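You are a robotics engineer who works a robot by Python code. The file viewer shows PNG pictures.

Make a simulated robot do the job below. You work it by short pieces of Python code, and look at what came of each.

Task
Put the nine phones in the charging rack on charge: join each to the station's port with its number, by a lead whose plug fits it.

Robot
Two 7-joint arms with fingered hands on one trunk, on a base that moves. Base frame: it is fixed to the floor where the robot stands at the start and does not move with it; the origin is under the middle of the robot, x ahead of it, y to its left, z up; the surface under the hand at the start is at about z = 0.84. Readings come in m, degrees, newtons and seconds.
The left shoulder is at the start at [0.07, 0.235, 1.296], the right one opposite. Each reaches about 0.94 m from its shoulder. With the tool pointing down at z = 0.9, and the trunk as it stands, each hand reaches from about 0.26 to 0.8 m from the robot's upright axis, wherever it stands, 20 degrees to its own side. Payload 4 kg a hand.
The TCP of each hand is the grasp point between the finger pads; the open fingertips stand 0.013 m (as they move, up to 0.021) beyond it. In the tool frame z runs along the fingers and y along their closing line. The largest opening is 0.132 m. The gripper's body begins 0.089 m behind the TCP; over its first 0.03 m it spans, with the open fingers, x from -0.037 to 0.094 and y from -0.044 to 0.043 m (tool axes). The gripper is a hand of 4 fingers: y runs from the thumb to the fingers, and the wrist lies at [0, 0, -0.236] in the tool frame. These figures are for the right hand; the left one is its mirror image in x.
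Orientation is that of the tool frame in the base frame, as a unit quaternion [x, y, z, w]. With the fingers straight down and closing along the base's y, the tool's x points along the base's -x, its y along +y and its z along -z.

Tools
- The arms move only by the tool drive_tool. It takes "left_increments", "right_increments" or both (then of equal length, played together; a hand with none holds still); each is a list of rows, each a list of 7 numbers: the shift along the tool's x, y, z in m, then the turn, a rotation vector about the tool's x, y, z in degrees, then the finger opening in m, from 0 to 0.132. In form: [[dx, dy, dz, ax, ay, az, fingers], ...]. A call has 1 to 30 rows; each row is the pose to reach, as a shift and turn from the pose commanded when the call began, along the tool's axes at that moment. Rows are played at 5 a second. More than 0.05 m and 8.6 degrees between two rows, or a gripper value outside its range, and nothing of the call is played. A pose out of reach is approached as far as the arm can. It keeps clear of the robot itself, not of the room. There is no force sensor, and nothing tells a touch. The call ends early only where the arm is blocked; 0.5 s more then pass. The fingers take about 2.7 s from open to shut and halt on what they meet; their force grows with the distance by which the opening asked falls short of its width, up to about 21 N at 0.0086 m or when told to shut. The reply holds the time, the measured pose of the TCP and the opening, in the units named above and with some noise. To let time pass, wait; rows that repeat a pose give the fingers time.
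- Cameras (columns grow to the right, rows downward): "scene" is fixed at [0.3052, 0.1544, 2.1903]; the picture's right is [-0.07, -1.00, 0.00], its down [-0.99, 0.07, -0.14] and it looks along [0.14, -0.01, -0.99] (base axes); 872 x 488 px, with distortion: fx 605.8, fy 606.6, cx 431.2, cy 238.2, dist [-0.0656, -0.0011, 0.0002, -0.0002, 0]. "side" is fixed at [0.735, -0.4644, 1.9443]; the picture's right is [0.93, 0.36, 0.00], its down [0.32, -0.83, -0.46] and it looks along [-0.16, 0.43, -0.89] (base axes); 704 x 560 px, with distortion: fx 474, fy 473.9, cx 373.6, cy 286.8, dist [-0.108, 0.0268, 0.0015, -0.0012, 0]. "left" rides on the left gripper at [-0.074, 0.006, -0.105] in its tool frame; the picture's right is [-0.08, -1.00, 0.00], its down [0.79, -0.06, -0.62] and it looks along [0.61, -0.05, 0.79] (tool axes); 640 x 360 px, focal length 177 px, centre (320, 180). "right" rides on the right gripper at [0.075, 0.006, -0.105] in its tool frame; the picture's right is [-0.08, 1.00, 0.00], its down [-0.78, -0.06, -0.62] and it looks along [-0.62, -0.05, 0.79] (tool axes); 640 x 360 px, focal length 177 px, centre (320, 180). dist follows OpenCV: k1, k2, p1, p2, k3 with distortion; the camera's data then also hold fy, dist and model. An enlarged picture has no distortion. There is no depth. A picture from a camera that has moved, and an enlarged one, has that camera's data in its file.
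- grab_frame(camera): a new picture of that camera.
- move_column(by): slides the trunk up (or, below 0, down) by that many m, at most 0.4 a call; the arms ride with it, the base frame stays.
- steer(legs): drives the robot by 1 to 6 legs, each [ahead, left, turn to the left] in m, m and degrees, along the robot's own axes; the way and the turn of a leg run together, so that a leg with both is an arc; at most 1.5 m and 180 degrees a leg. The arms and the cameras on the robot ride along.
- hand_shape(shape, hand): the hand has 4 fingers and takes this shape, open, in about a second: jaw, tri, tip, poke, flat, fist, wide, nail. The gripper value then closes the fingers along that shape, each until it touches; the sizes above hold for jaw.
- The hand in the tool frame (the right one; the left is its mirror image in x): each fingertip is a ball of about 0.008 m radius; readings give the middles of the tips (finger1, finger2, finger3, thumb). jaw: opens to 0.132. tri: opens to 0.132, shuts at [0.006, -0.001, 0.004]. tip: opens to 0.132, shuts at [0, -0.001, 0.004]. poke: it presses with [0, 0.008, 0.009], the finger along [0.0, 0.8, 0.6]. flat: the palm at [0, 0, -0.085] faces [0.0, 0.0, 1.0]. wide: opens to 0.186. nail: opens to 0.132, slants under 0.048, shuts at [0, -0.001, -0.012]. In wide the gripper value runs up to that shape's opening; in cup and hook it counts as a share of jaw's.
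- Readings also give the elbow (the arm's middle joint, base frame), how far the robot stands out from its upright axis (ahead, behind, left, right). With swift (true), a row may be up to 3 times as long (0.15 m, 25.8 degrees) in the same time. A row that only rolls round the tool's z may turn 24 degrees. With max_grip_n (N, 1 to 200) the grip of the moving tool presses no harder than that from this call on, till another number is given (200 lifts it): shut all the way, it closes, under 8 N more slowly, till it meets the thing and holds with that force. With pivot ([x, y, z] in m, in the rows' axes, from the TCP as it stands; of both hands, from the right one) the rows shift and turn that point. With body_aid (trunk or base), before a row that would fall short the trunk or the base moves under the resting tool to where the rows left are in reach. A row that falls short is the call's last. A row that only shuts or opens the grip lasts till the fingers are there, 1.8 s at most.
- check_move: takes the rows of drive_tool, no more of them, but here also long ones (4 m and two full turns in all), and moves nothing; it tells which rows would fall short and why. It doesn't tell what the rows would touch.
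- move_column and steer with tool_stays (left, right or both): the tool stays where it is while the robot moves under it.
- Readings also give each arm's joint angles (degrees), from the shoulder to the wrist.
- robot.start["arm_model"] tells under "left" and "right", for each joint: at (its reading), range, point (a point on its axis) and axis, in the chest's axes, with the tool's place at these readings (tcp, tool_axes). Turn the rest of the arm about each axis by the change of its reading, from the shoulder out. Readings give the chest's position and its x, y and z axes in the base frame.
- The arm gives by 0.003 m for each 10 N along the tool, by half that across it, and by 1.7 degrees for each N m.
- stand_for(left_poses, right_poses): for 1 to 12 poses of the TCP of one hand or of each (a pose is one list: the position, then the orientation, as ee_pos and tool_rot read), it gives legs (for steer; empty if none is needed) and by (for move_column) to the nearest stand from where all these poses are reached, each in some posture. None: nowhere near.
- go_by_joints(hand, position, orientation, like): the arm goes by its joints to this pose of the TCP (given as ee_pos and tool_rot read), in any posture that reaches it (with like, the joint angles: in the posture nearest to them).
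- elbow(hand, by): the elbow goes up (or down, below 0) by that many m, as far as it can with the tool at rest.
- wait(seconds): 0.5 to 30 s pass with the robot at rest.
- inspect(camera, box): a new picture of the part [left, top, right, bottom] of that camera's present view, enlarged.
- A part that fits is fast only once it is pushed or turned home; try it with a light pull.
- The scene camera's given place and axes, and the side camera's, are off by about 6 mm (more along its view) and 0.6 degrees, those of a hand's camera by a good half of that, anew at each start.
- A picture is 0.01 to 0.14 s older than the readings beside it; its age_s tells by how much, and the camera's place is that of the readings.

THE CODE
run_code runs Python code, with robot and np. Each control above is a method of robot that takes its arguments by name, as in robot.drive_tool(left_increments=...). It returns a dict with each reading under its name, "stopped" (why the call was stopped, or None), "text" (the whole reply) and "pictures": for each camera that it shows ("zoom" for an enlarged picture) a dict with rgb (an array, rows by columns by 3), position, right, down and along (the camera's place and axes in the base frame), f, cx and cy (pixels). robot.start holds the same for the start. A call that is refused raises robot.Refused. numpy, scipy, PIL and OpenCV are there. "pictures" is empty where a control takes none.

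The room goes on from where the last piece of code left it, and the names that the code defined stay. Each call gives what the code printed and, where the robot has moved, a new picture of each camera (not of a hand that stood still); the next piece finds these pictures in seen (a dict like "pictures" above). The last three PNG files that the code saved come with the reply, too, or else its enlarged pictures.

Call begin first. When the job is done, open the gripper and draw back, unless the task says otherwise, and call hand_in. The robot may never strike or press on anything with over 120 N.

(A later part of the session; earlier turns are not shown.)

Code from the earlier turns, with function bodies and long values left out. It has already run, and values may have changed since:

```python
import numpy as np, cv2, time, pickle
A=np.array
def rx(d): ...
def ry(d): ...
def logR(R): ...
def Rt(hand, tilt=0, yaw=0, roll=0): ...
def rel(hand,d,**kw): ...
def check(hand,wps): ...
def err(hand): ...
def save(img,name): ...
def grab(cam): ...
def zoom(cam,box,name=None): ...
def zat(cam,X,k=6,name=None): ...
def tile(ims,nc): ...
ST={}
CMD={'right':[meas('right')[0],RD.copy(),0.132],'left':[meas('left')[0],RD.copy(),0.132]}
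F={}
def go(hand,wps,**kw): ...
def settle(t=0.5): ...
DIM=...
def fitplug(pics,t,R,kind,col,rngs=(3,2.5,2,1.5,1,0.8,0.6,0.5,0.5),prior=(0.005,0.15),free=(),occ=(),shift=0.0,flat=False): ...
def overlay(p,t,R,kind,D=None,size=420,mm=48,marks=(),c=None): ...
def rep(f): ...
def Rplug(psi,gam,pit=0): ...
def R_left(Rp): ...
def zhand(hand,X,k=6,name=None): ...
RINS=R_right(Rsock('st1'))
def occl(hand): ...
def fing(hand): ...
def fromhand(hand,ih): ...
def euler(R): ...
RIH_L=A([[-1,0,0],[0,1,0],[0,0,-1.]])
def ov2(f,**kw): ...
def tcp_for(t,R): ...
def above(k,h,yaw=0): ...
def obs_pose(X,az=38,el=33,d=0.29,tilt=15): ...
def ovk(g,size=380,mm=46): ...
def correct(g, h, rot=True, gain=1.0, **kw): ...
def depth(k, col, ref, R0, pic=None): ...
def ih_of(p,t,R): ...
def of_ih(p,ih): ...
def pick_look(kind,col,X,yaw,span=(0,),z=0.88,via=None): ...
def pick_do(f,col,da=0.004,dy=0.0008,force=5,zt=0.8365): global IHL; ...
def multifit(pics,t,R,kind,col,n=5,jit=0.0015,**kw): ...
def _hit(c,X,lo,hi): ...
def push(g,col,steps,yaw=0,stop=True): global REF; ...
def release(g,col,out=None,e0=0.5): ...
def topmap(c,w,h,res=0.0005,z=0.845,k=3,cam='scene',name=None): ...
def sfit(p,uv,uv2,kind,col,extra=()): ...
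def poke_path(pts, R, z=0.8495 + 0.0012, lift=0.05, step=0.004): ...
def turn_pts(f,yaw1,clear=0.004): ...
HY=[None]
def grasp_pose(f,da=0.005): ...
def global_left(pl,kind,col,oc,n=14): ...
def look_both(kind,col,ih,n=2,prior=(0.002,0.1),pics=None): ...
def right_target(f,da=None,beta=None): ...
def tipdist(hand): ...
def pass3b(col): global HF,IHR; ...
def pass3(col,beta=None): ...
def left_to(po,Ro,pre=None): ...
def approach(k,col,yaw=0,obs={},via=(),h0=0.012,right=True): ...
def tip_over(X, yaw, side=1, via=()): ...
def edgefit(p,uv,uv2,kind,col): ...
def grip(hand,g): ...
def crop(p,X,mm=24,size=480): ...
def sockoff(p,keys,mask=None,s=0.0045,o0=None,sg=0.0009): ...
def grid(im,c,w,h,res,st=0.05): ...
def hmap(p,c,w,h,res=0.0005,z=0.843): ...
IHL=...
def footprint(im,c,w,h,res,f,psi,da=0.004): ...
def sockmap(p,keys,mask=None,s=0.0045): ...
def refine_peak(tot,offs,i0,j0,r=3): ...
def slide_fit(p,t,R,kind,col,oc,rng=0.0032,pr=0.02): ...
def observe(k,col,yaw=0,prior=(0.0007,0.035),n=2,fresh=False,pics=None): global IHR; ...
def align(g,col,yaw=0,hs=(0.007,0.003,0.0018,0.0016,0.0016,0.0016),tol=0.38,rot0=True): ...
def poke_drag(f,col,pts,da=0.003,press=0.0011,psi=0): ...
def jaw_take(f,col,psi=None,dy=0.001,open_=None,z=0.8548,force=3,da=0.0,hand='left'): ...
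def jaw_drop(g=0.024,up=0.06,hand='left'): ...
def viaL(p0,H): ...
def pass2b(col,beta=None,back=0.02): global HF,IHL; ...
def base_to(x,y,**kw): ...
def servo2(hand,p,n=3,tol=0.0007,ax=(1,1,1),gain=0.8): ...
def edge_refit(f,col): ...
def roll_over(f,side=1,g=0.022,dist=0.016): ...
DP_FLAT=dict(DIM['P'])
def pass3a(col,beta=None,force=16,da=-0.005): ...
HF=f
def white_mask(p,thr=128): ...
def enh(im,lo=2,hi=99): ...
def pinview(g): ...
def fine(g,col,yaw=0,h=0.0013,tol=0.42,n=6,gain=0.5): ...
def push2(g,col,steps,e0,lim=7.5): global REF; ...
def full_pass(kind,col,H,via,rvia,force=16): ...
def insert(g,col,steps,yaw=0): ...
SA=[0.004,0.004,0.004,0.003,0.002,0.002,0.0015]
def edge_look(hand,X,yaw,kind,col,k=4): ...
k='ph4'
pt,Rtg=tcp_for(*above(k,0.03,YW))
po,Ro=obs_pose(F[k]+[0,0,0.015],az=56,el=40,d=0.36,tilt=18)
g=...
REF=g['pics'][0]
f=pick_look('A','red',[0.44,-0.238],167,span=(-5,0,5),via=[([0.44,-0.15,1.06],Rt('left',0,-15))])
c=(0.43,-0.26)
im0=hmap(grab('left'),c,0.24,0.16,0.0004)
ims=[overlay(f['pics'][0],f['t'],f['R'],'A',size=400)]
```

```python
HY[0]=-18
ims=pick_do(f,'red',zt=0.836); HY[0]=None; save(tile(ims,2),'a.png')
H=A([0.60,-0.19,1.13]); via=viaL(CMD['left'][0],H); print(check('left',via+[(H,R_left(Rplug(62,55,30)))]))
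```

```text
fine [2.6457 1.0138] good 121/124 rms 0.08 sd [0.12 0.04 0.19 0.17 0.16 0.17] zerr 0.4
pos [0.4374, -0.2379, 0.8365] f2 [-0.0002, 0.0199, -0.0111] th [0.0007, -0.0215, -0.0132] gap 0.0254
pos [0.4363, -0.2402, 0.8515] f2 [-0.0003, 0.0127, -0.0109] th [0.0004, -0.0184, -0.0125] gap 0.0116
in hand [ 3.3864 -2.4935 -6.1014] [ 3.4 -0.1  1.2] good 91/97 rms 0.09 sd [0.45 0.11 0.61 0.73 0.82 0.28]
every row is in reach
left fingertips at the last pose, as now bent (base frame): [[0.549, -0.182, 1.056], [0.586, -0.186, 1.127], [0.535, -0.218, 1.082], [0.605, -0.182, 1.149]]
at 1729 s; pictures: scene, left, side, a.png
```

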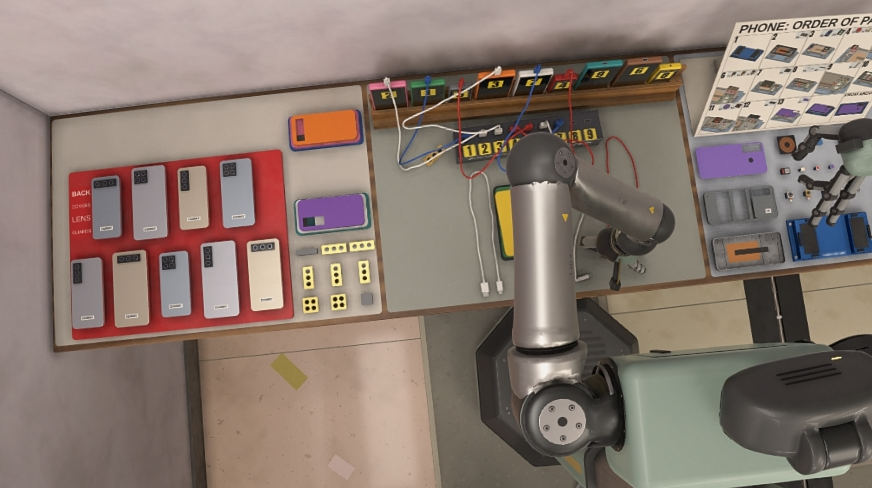

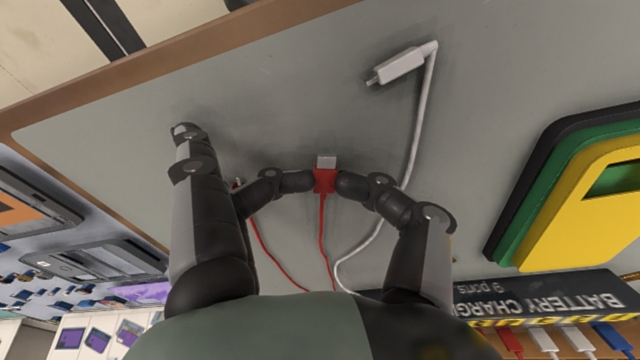

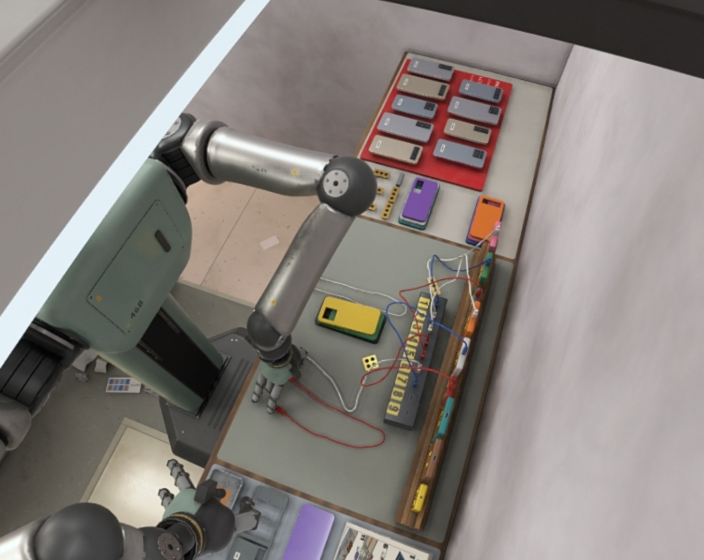

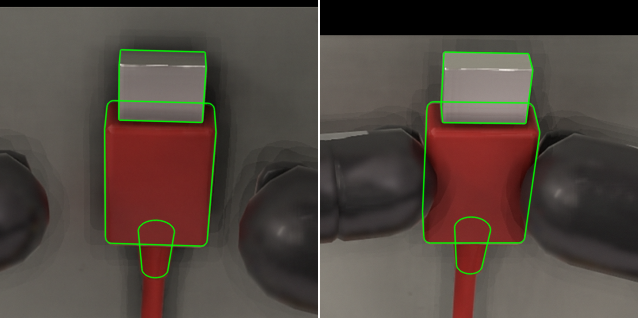

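```python
H=A([0.60,-0.20,1.15])
ims,okp=full_pass('A','red',H,viaL(CMD['left'][0],H),[(H+[-0.03,-0.24,0.05],RINS)],force=16); print(okp); save(tile(ims,2),'a.png')
```

```text
pos [0.6004, -0.2012, 1.1498] f2 [-0.0003, 0.0127, -0.0109] th [-0.0003, -0.0168, -0.0128] gap 0.0111
good 121/139 rms 0.07 sd [0.57 0.65 0.68 0.34 0.33 0.23] [ 2.3923 -2.2027 -5.5812] [  4.2 -11.5   0.4] [-1.0975  0.5264  0.4721]
good 99/191 rms 0.09 sd [0.57 0.63 0.63 0.44 0.28 0.4 ] [ 3.4818 -3.3354 -2.571 ] [  2.2 -10.6   6.8] [ 0.0654 -0.1949 -0.4606]
to go [ 2.995   0.8629 19.3526] [-1.4552 -6.3263 -0.2516]
held back
False
at 1741 s; pictures: scene, right, left, side, a.png
```

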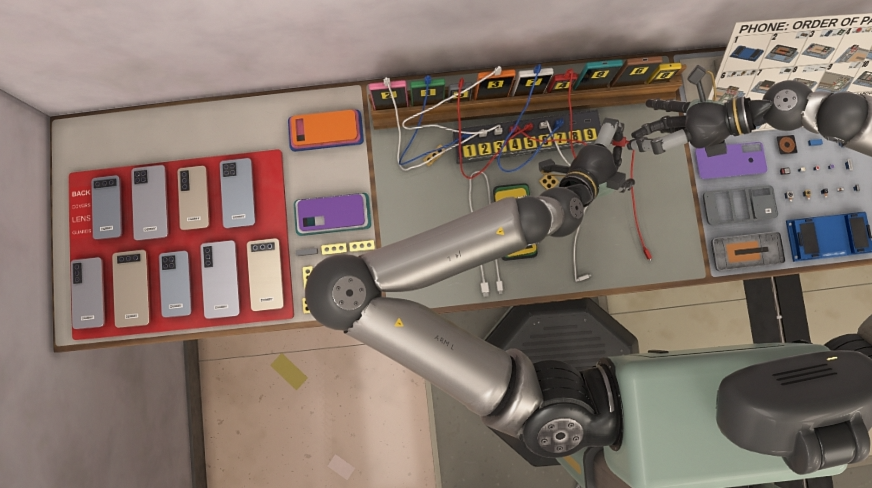

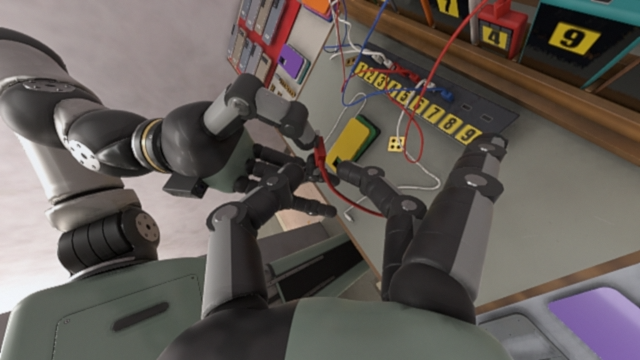

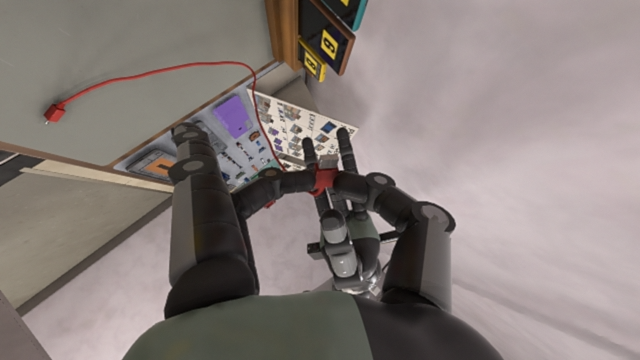

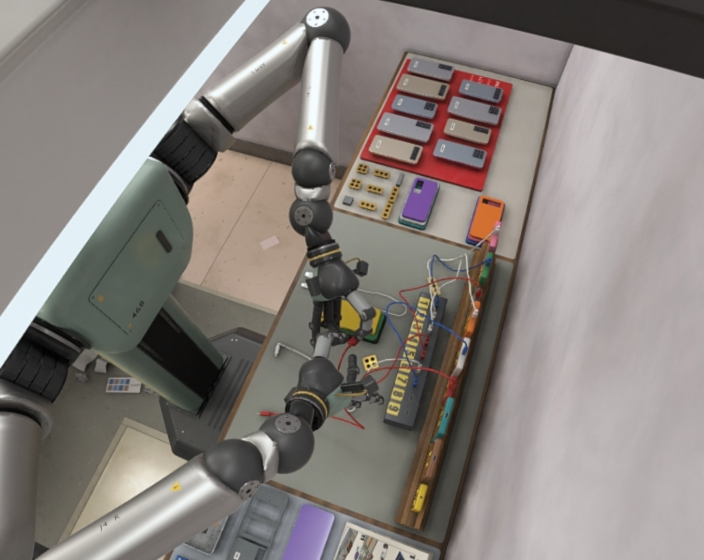

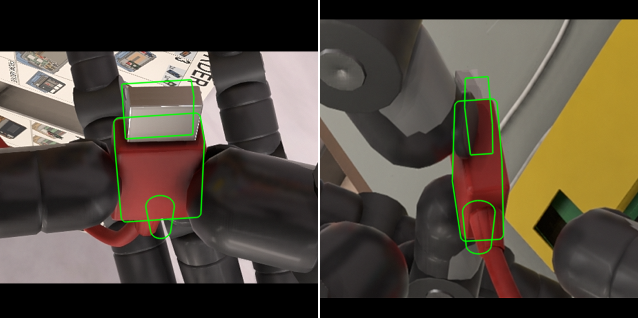

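```python
def refit_left(kind,col,pits=(-12,-20,-28,-36),pics=None):
    global IHL,HF
    t,R=fromhand('left',IHL); pl,pr=pics or (zhand('left',t,6),zhand('right',t,6)); oc=np.r_[occl('left'),occl('right')]; best=None
    for pt_ in pits:
        for z in(-0.005,-0.002):
            t,R=of_ih(pl,(A([0.002,-0.0022,z]),RIH_L@ry(pt_)@rx(4)))
            f=fitplug([pl,pr],t,R,kind,col,occ=oc,shift=0.0008,prior=(0.002,0.12))
            if best is None or f['good']/f['n']>best['good']/best['n']: best=f
    f=multifit([pl,pr],best['t'],best['R'],kind,col,n=3,occ=oc,shift=0.0008,prior=(0.002,0.1)); f['pics']=(pl,pr)
    IHL=ih_of(pl,f['t']+f['sh'][0],f['R']); HF=f; print(rep(f),IHL[0]*1000,euler(RIH_L.T@IHL[1]))
    pc,Rc_=right_target(f); print('to go',CMD['right'][1].T@(pc-CMD['right'][0])*1000,np.degrees(logR(CMD['right'][1].T@Rc_)))
    return ov2(f,size=400,mm=60)
ims=refit_left('A','red'); save(tile(ims,2),'a.png')
```

```text
good 128/160 rms 0.08 sd [0.57 0.62 0.58 0.31 0.22 0.31] [ 1.7106 -2.4717 -3.5361] [ 13.1 -16.8  -3.2]
to go [-0.3852  1.505  23.3023] [8.1493 2.6504 5.6508]
at 1741 s; pictures: a.png
```

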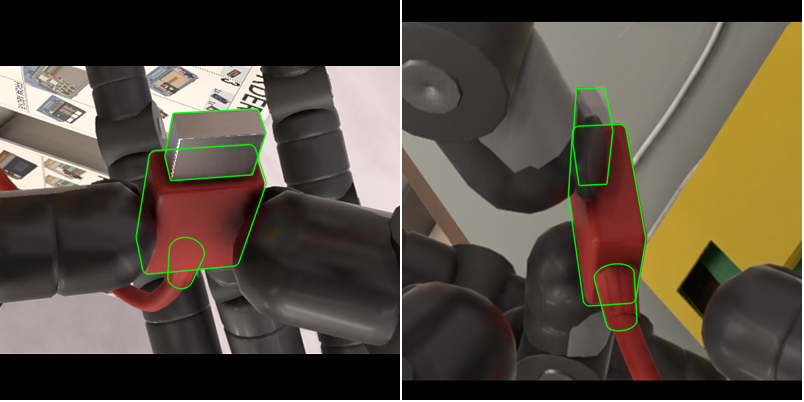

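```python
ims,a_=pass2b('red'); print(a_)
if HF['good']<0.62*HF['n']: ims=refit_left('A','red'); pc,Rc_=right_target(HF); a_=np.linalg.norm(np.degrees(logR(CMD['right'][1].T@Rc_)))
if a_<7 and HF['good']>0.62*HF['n']:
    pass3a('red',force=16); ims+=pass3b('red')
save(tile(ims,2),'a.png')
```

```text
good 156/184 rms 0.07 sd [0.57 0.62 0.59 0.29 0.15 0.29] [ 1.358  -2.2791 -4.1133] [ 13.9 -16.8  -3.8] [ 0.2135 -0.0251 -0.7062]
to go [-0.5244  0.6767 21.1505] [0.308  0.334  0.5528]
0.7155410682667505
left over [-0.5474 -1.1999 -0.6025]
pos [0.5976, -0.2063, 1.1556] f2 [-0.0003, 0.0084, 0.0038] th [-0.0005, -0.0111, 0.0026] gap 0.0038
pos [0.598, -0.2065, 1.1556] f2 [-0.0003, 0.0084, 0.0038] th [-0.0005, -0.0111, 0.0026] gap 0.004
right holds good 147/186 rms 0.09 sd [0.72 0.83 0.73 0.44 0.15 0.24] [ 2.6699 -0.0589  5.3831] [ 3.4 -1.8 -2.7]
at 1751 s; pictures: scene, right, left, side, a.png
```

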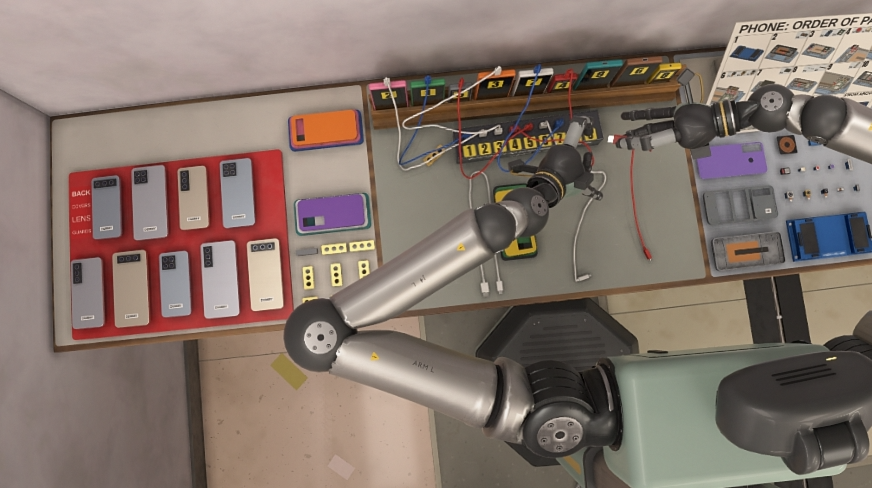

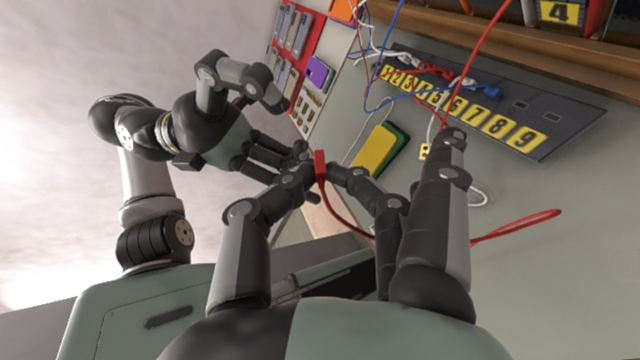

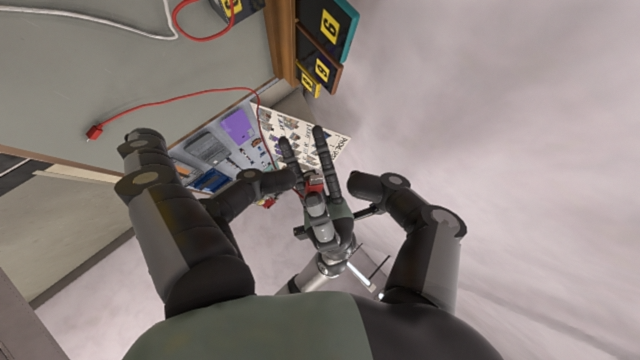

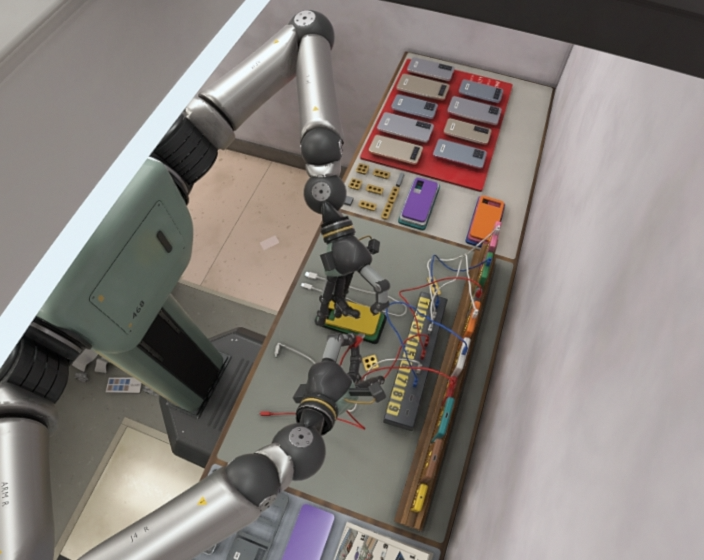

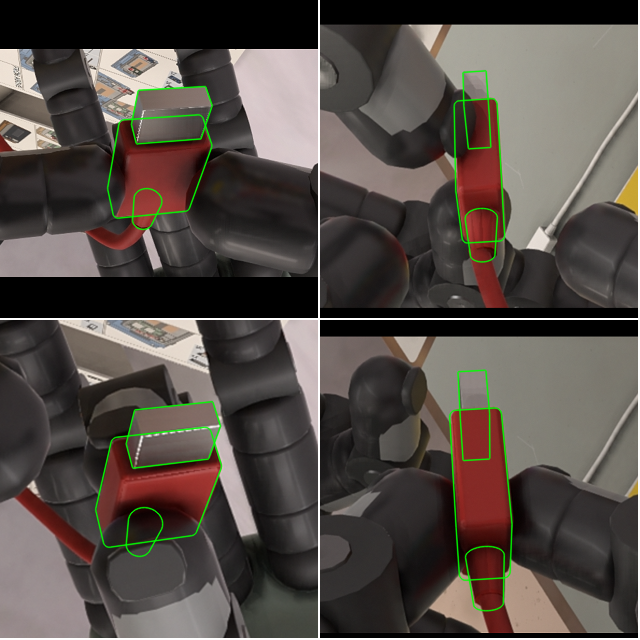

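```python
go('left',[(CMD['left'][0]+[-0.02,0.03,0],None,0.06)])
base_to(0.085,-0.19,tool_stays='right')
go('left',[(CMD['left'][0]+[-0.03,0.04,0.0],None,0.06)])
k='st8'; pt,Rtg=tcp_for(*above(k,0.03,0)); print(pt)
go('right',[([0.66,-0.25,1.13],Rtg),([pt[0]-0.01,-0.25,1.06],Rtg),([pt[0],-0.25,pt[2]+0.02],Rtg)],step=0.015,astep=5); print(fing('right'))
po,Ro=obs_pose(F[k]+[0,0,0.015],az=32,el=33,d=0.36,tilt=20); print(po)
left_to(po,Ro); settle()
save(zhand('left',F[k]+[0,0,0.02],2.5)['rgb'],'a.png')
```

```text
base [ 0.0818 -0.1872 -0.2   ] 0
left left hand would fall short: row 1 (row 1: joint 4 at its end (1 is at the shoulder); short by 0.033 m and 0.0 degrees; the last pose is in reach with the trunk moved by -0.1 m; with body_aid the robot looks for a place from which the rows are in reach)
Traceback (most recent call last):
  File "code240", line 3, in <module>
    go('left',[(CMD['left'][0]+[-0.03,0.04,0.0],None,0.06)])
    ~~^^^^^^^^^^^^^^^^^^^^^^^^^^^^^^^^^^^^^^^^^^^^^^^^^^^^^^
RuntimeError: out of reach
at 1754 s; pictures: scene, left, side
```

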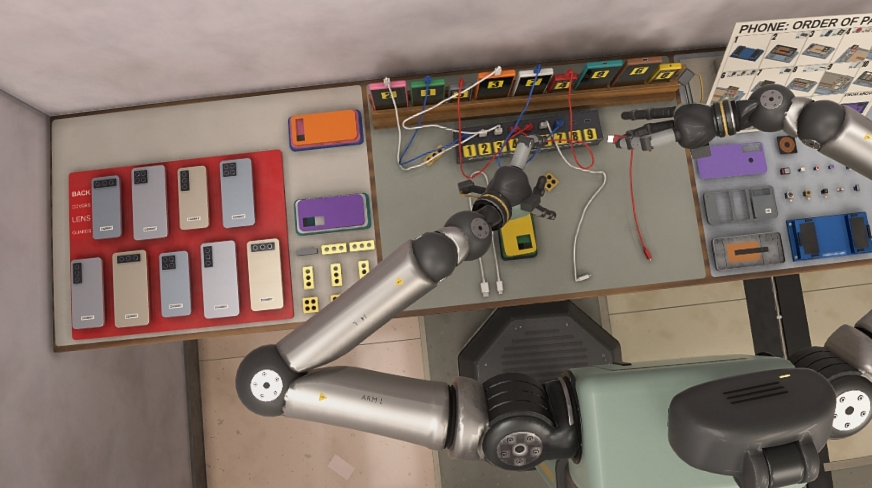

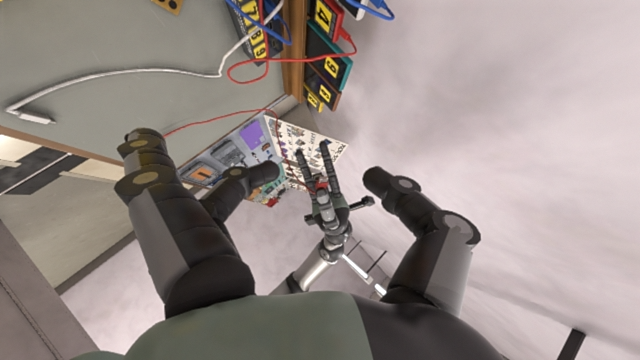

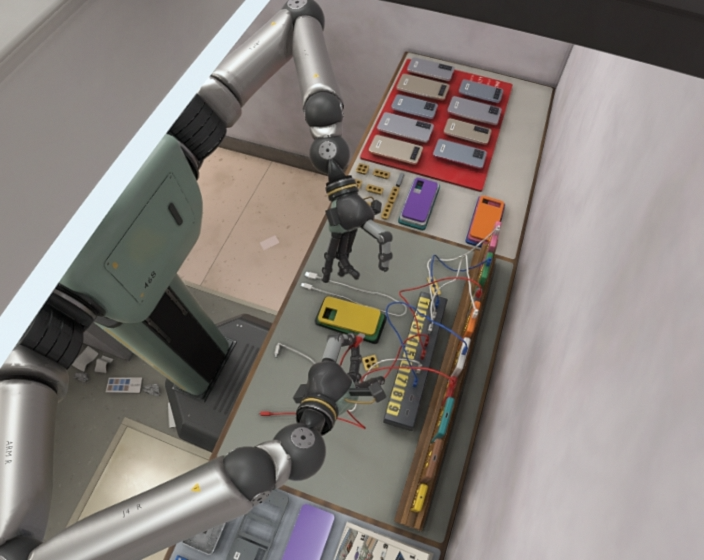

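```python
k='st8'; pt,Rtg=tcp_for(*above(k,0.03,0)); print(pt)
go('right',[([0.66,-0.25,1.13],Rtg),([pt[0]-0.01,-0.25,1.06],Rtg),([pt[0],-0.25,pt[2]+0.02],Rtg)],step=0.015,astep=5); print(fing('right'))
po,Ro=obs_pose(F[k]+[0,0,0.015],az=32,el=33,d=0.36,tilt=20); print(po)
left_to(po,Ro); settle()
save(zhand('left',F[k]+[0,0,0.02],2.5)['rgb'],'a.png')
```

```text
[ 0.7262 -0.1889  0.9436]
pos [0.7272, -0.248, 0.965] f2 [0.0003, 0.0093, 0.0053] th [0.0008, -0.011, 0.0022] gap 0.0032
[ 0.5627 -0.0801  1.0253]
at 1770 s; pictures: scene, right, left, side, a.png
```

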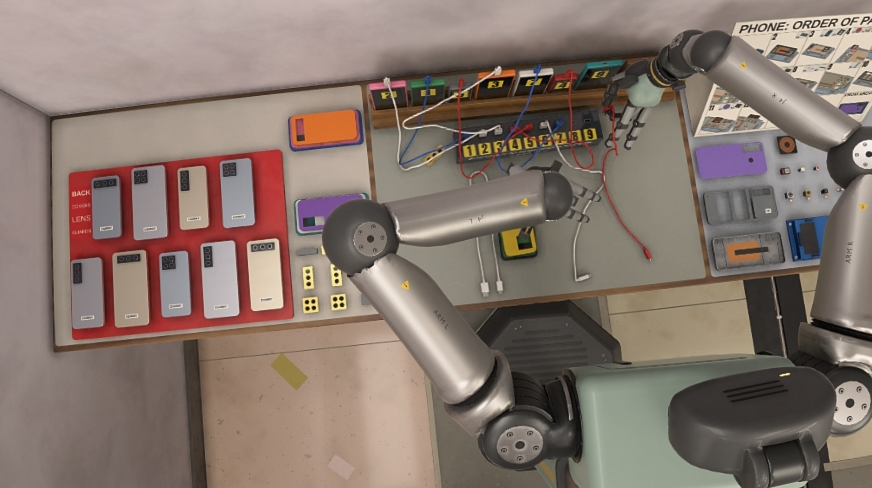

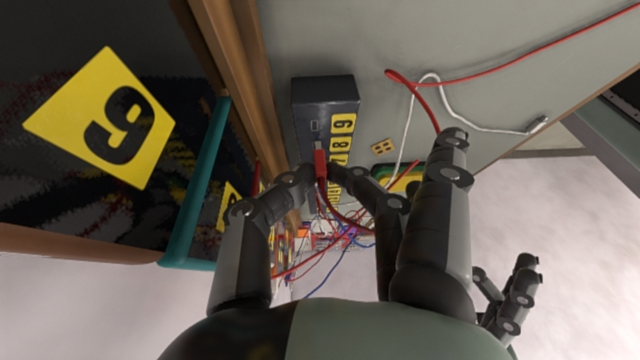

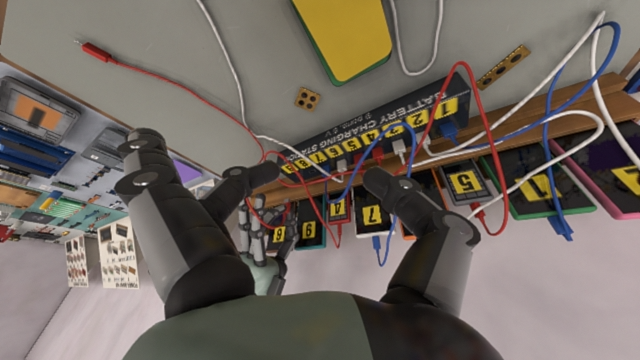

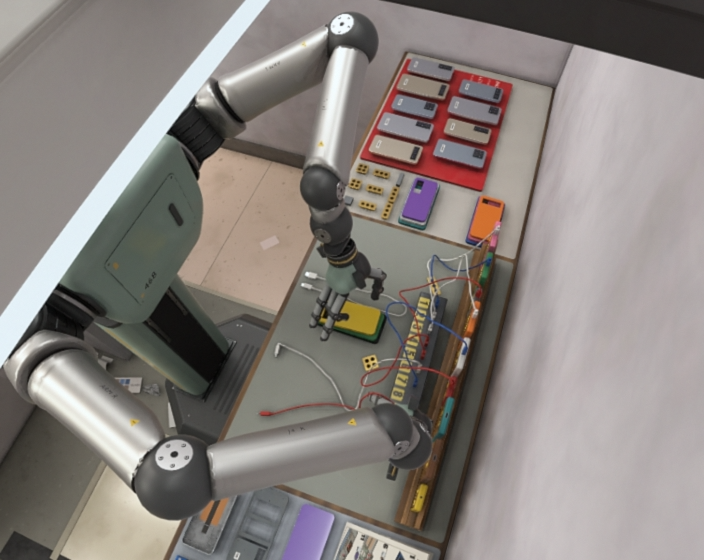

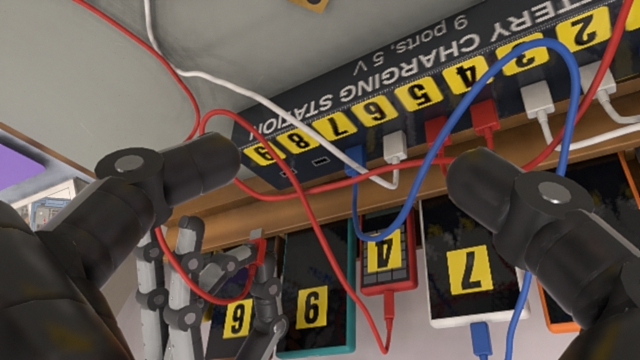

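```python
go('right',[([pt[0],-0.225,pt[2]+0.005],Rtg),(pt+[0,0,-0.005],Rtg),(pt+[0,0,-0.016],Rtg)],step=0.008); settle(1.0); print(fing('right'),err('right'))
g=observe(k,'red',0,prior=(0.002,0.15),n=5); save(tile(ovk(g,size=400,mm=56),2),'a.png')
```

```text
pos [0.7267, -0.1888, 0.9293] f2 [0.0003, 0.0093, 0.0053] th [0.0008, -0.011, 0.0022] gap 0.0031 (array([0.5, 0.1, 1.7]), array([-0.3 ,  0.03,  0.04]))
st8 h 14.39 w 0.53 n 2.88 | ang [ 0.9 -1.3 -2.1] | 137/200 ray 0.11 sock [0.6  0.83] off [-0.  -1.1] [-1.9  0.7] | ih [1.6 0.  7.7] [ 4.2 -3.  -5.1] | err [0.5 0.1 1.7]
at 1774 s; pictures: scene, right, side, a.png
```

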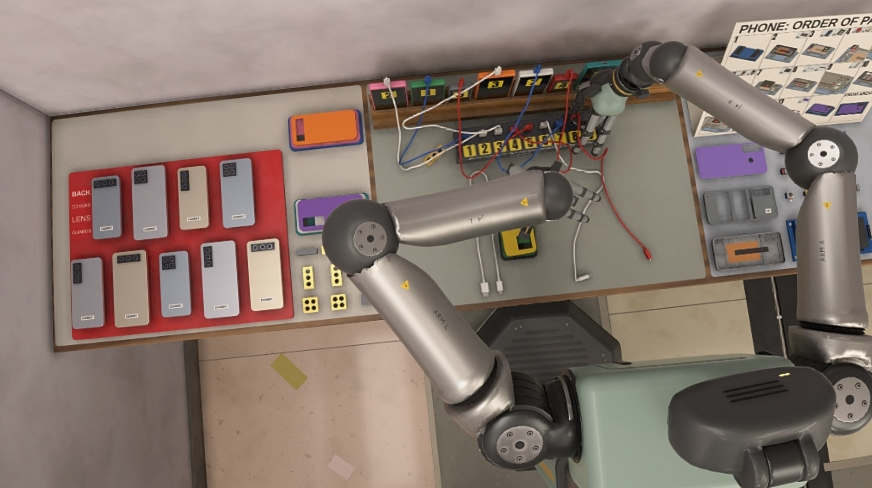

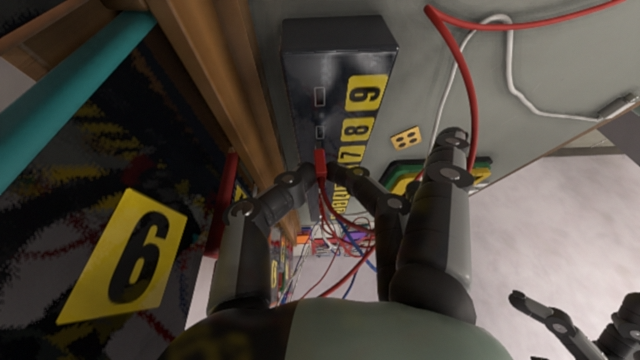

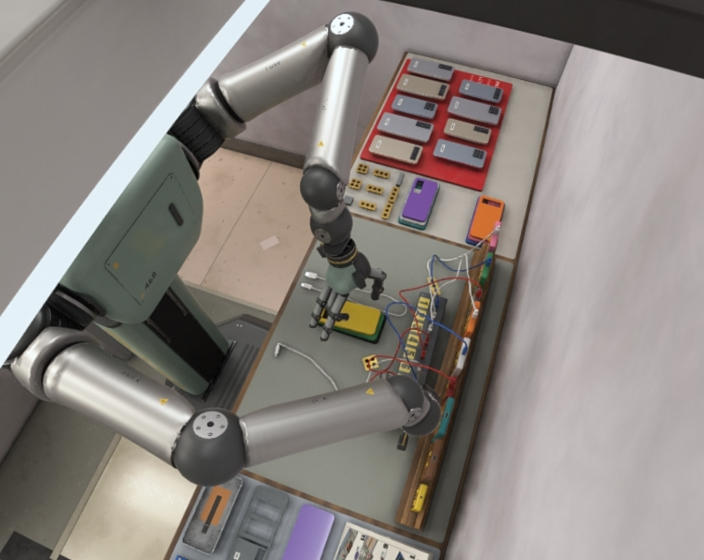

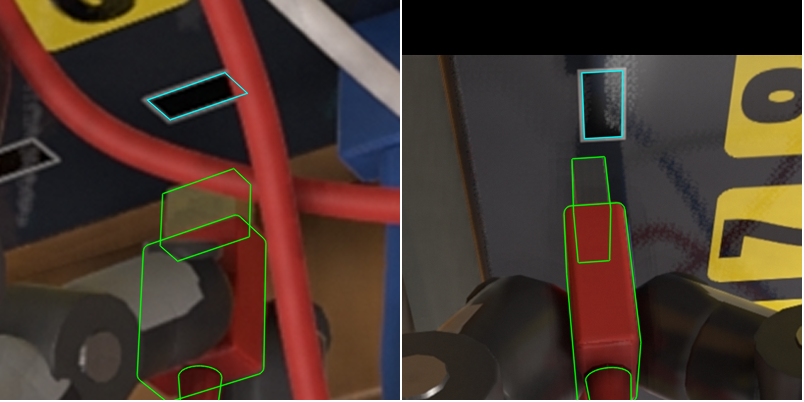

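```python
po,Ro=obs_pose(F[k]+[0,0,0.015],az=26,el=25,d=0.35,tilt=24); print(po)
go('left',[(po,Ro)],step=0.015); settle()
g=observe(k,'red',0,prior=(0.002,0.1),n=4); save(tile(ovk(g,size=400,mm=56),2),'a.png')
```

```text
[ 0.5428 -0.0932  0.9847]
st8 h 13.90 w 1.34 n 2.82 | ang [ 0.9 -1.6 -1.1] | 158/216 ray 0.04 sock [0.43 0.85] off [-1.7  0.3] [-1.9  0.6] | ih [1.5 0.2 8.1] [ 3.1 -3.4 -3.7] | err [0.5 0.1 1.6]
at 1776 s; pictures: scene, left, side, a.png
```

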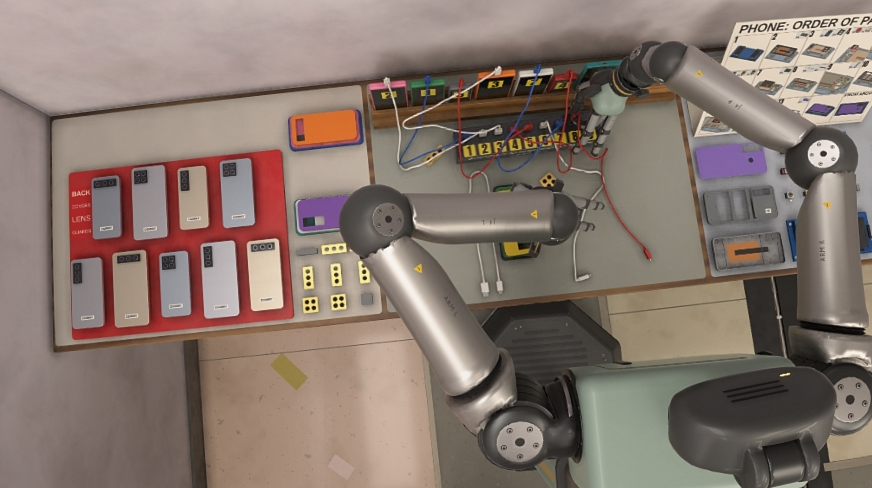

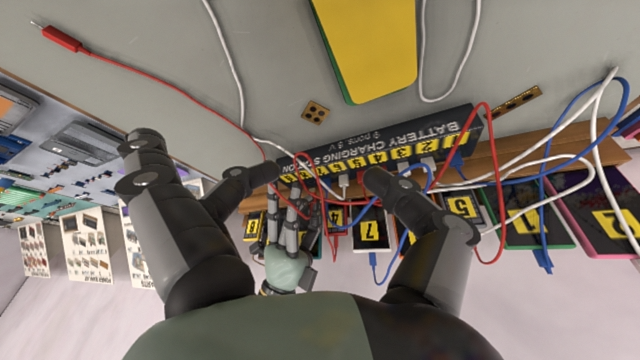

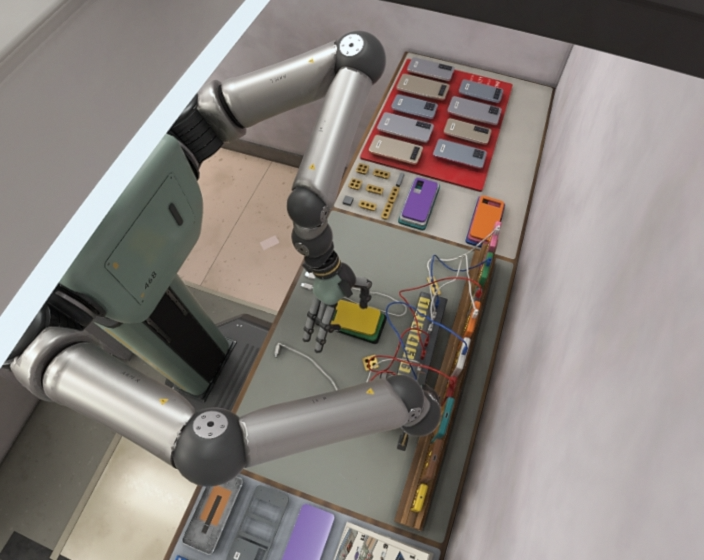

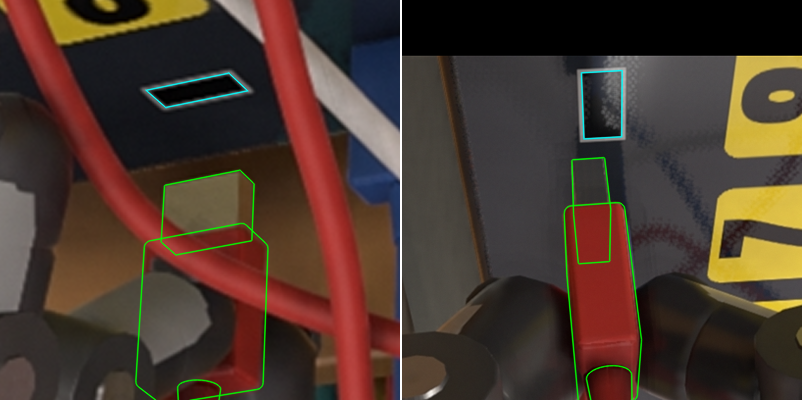

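```python
correct(g,0.007,step=0.004); settle(); g=observe(k,'red',0); ims=ovk(g,size=300,mm=44)
g,okk=fine(g,'red',0,h=0.0016,tol=0.4); print(okk)
if -g['d'][0]>2.8:
    rel('right',[0,0,(g['d'][0]+1.8)/1000],step=0.002); settle(); g=observe(k,'red',0); g,okk=fine(g,'red',0,h=0.0016,tol=0.4); print(okk)
ims+=ovk(g,size=300,mm=40)
save(tile(ims,4),'a.png'); save(tile([crop(p,F[k]+[0,0,0.003],24,450) for p in g['pics']],2),'b.png')
```

```text
st8 h 7.86 w -0.44 n 1.04 | ang [-1.  -0.1  0. ] | 133/216 ray 0.08 sock [0.42 0.54] off [-1.8  0.2] [-0.4  0.9] | ih [1.6 0.1 8. ] [ 2.7 -3.3 -3.7] | err [2.2 1.8 1.9]
st8 h 3.91 w 0.06 n 0.79 | ang [-0.7 -0.5 -0.1] | 151/213 ray 0.13 sock [0.4  0.43] off [-1.7  0.2] [-2.2  2.6] | ih [ 1.7 -0.   7.8] [ 3.  -3.4 -3.7] | err [1.3 1.6 0.9]
st8 h 2.76 w -0.20 n 0.53 | ang [ 0.6 -0.7 -0. ] | 156/211 ray 0.02 sock [0.38 0.32] off [-1.4  0.2] [-1.1 -0.7] | ih [ 1.7 -0.1  7.8] [ 3.3 -3.6 -3.9] | err [1.1 1.7 1.1]
st8 h 2.15 w 0.13 n -0.06 | ang [-1.1 -0.2 -0.3] | 135/211 ray 0.21 sock [0.34 0.42] off [-1.3  0.1] [-1.7  0.9] | ih [ 1.8 -0.1  7.6] [ 3.3 -3.5 -3.8] | err [1.2 2.  1.5]
True
at 1780 s; pictures: scene, right, side, a.png, b.png
```

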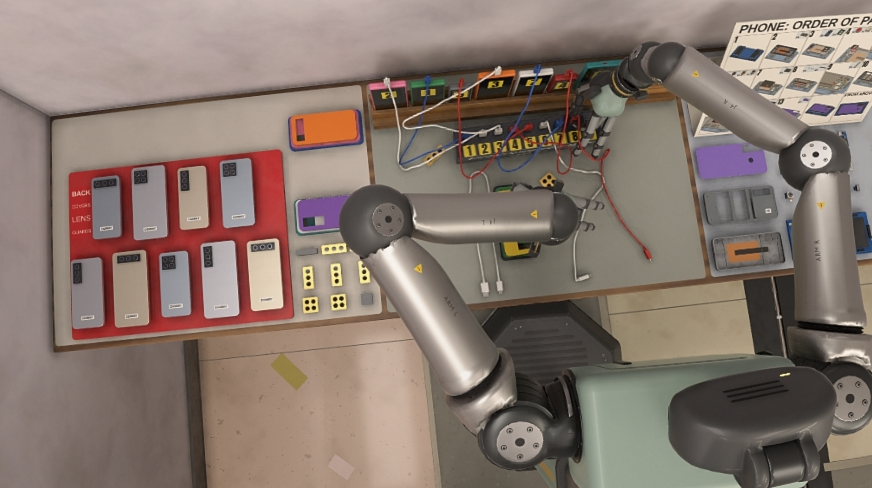

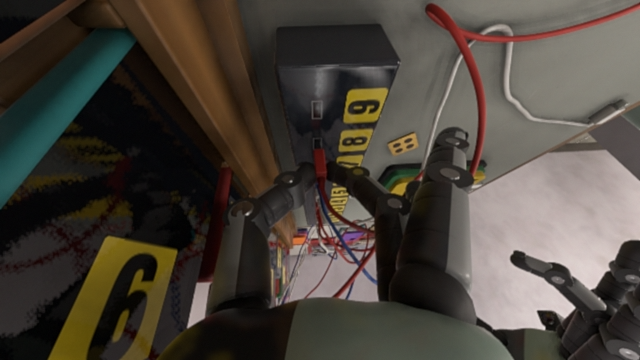

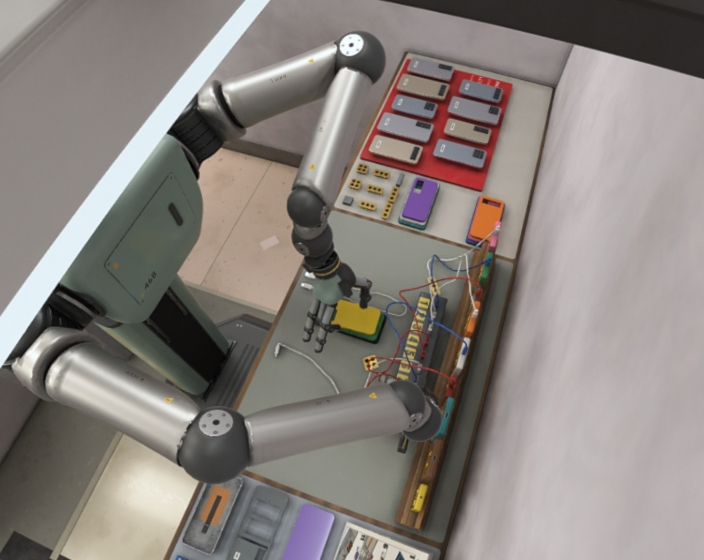

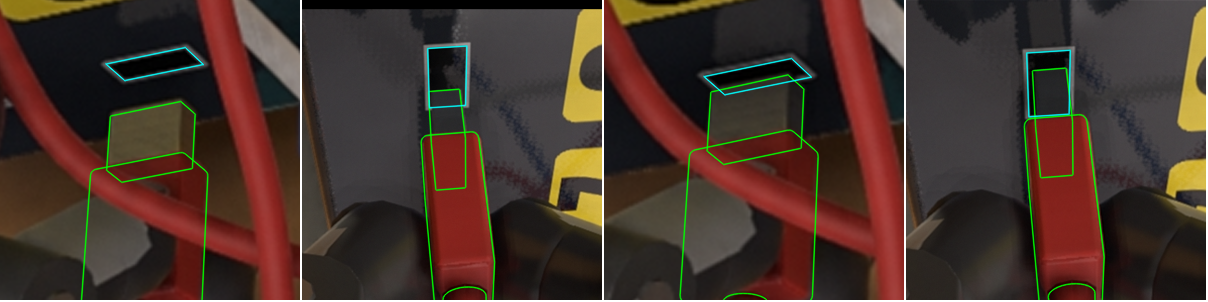

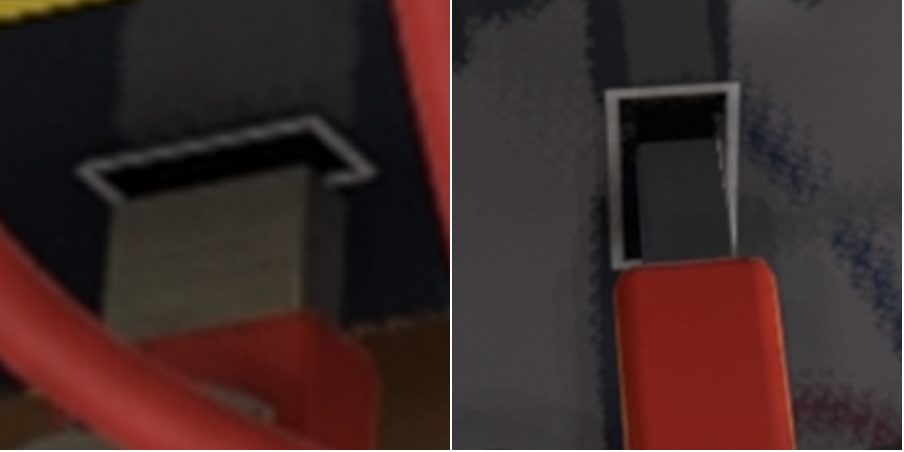

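```python
e0=1.3; REF=g['pics'][0]; ims=[]; tot=0
for dz in SA:
    rel('right',[0,0,-dz],step=0.0015,max_grip_n=20,tol=0.013); tot+=dz; f=depth(k,'red',REF,g['Rs']); e=err('right')[0][2]-e0
    ims+=[ov2(f,size=240,mm=46)[0],crop(zhand('right',F[k],6),F[k]+[0,0,0.005],34,240)]
    if e>7.5 or (f['depth']>8.6 and e>4.5) or (f['depth']<0.6 and tot>0.006): break
save(tile(ims,4),'a.png')
```

```text
st8 depth 0.93 of 9.0 miss 0.24 ang [-0.8 -2.8 -0.2] 50/73 | cmd z 0.9108 err [0.3 2.1 2.7] gap 0.0036
st8 depth 3.09 of 9.0 miss 0.24 ang [ 0.1 -1.5  0.9] 49/68 | cmd z 0.9068 err [0.4 3.2 4.7] gap 0.0039
st8 depth 4.59 of 9.0 miss 0.42 ang [ 1.2 -2.3 -0.3] 55/77 | cmd z 0.9028 err [3.3 1.9 6.9] gap 0.0044
st8 depth 5.22 of 9.0 miss 0.54 ang [ 0.6 -1.8 -0.2] 57/73 | cmd z 0.8998 err [1.7 2.6 9. ] gap 0.0043
at 1783 s; pictures: scene, right, side, a.png
```

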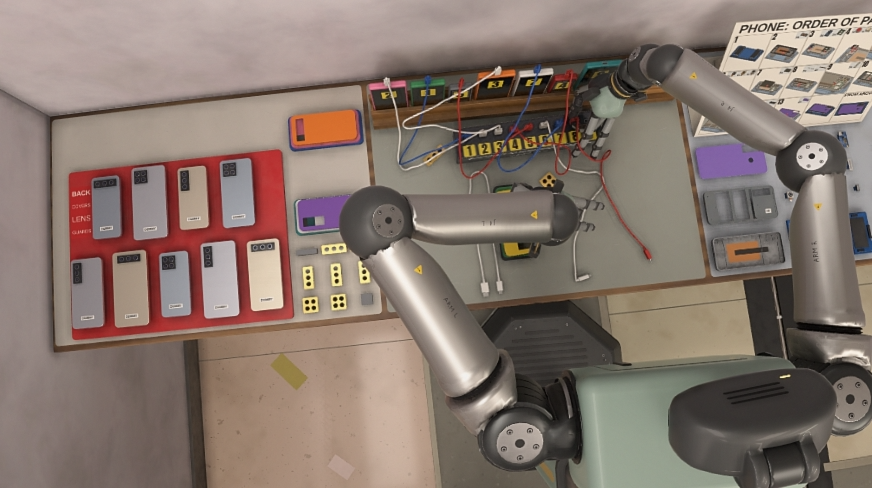

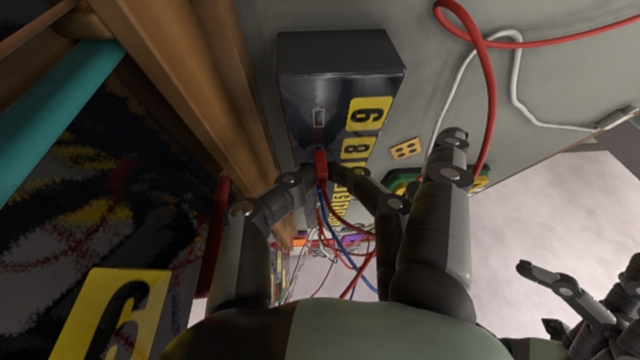

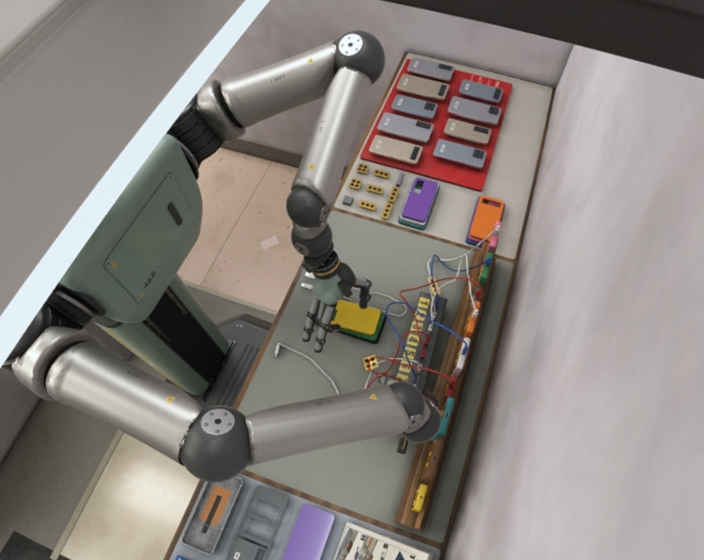

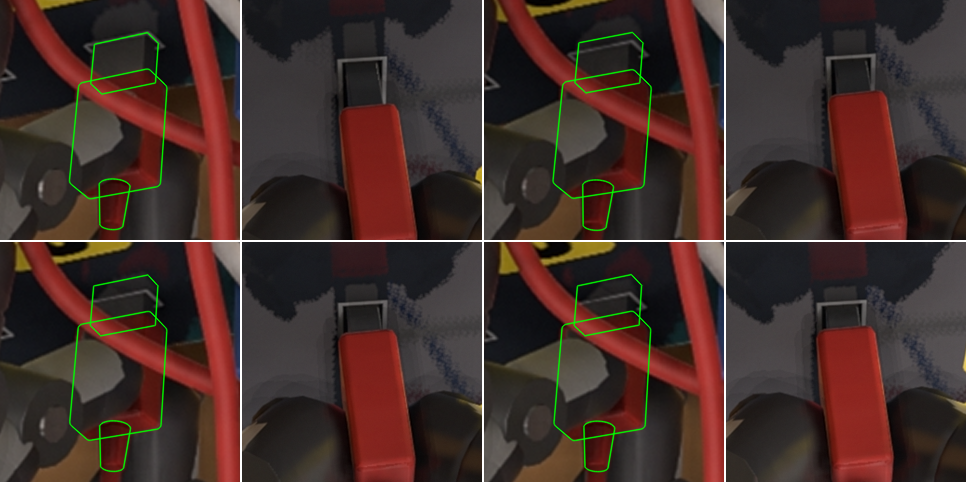

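```python
ims=[]
for d in([0.0012,0.0006,0],[0,0,-0.0008]):
    rel('right',d,step=0.0015,max_grip_n=20,tol=0.014); f=depth(k,'red',REF,g['Rs']); e=err('right')[0][2]-e0; print(err('right')[1],ST['r']['right_fingertips'])
    ims+=[ov2(f,size=300,mm=46)[0],crop(zhand('right',F[k],6),F[k]+[0,0,0.005],34,300)]
save(tile(ims,4),'a.png')
```

```text
st8 depth 5.45 of 9.0 miss 0.61 ang [-0.4 -1.6 -1.2] 54/73 | cmd z 0.8998 err [1.  2.3 8.7] gap 0.0044
[ 0.05 -0.26 -0.07] [[0.0231, 0.087, 0.0004], [-0.0003, 0.0097, 0.0049], [-0.0231, 0.078, 0.0036], [0.0003, -0.0089, 0.0026]]
st8 depth 5.70 of 9.0 miss 0.67 ang [ 0.1 -1.4 -1.6] 55/74 | cmd z 0.8990 err [0.9 2.3 9.5] gap 0.0044
[ 0.05 -0.26 -0.07] [[0.0231, 0.087, 0.0004], [-0.0003, 0.0097, 0.0049], [-0.0231, 0.078, 0.0036], [0.0003, -0.0089, 0.0026]]
at 1784 s; pictures: scene, side, a.png
```

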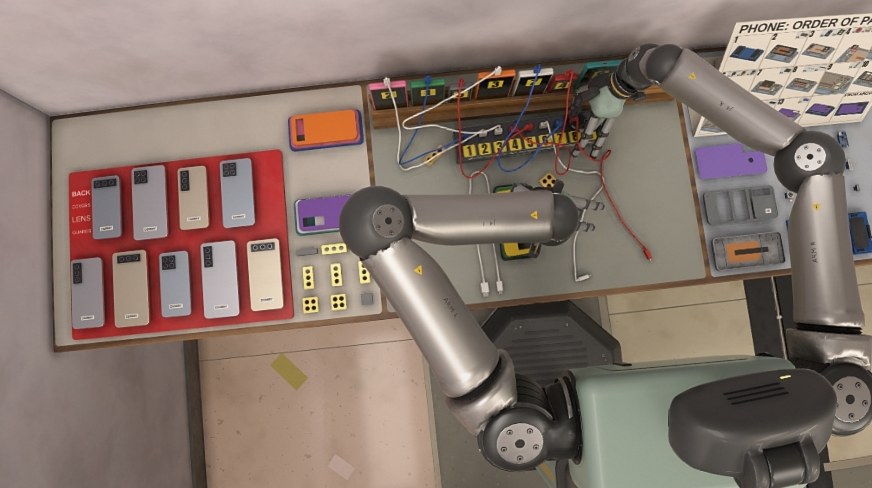

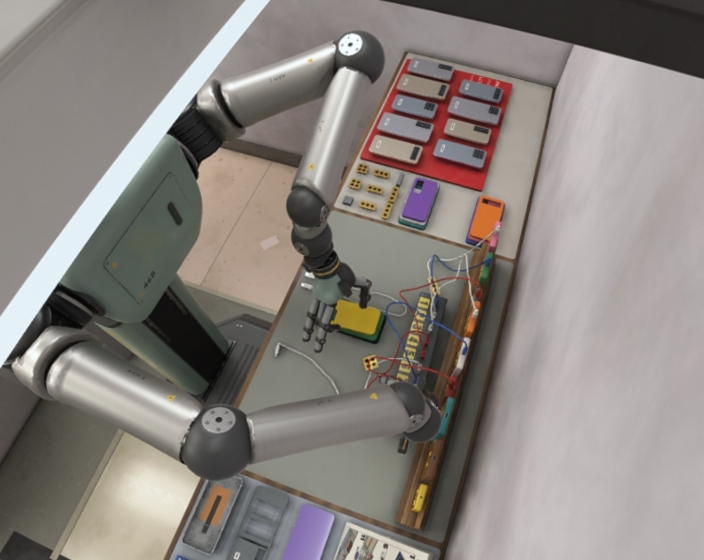

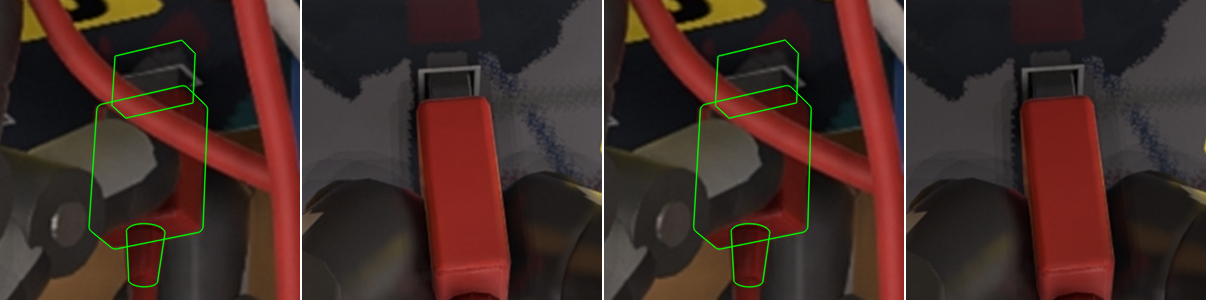

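```python
save(zat('scene',[0.75,-0.22,0.99],6)['rgb'],'a.png')
save(zhand('left',[0.75,-0.21,0.97],2.5)['rgb'],'b.png')
save(zoom('right',[100,120,420,300])['rgb'],'c.png')
print(ST['r']['right_joint angles'],ST['r']['chest position'])
```

```text
[94.2, 8.2, -121.0, 57.2, -47.7, 37.9, -36.9] [0.0885, -0.1874, 1.2848]
at 1784 s; pictures: a.png, b.png, c.png
```

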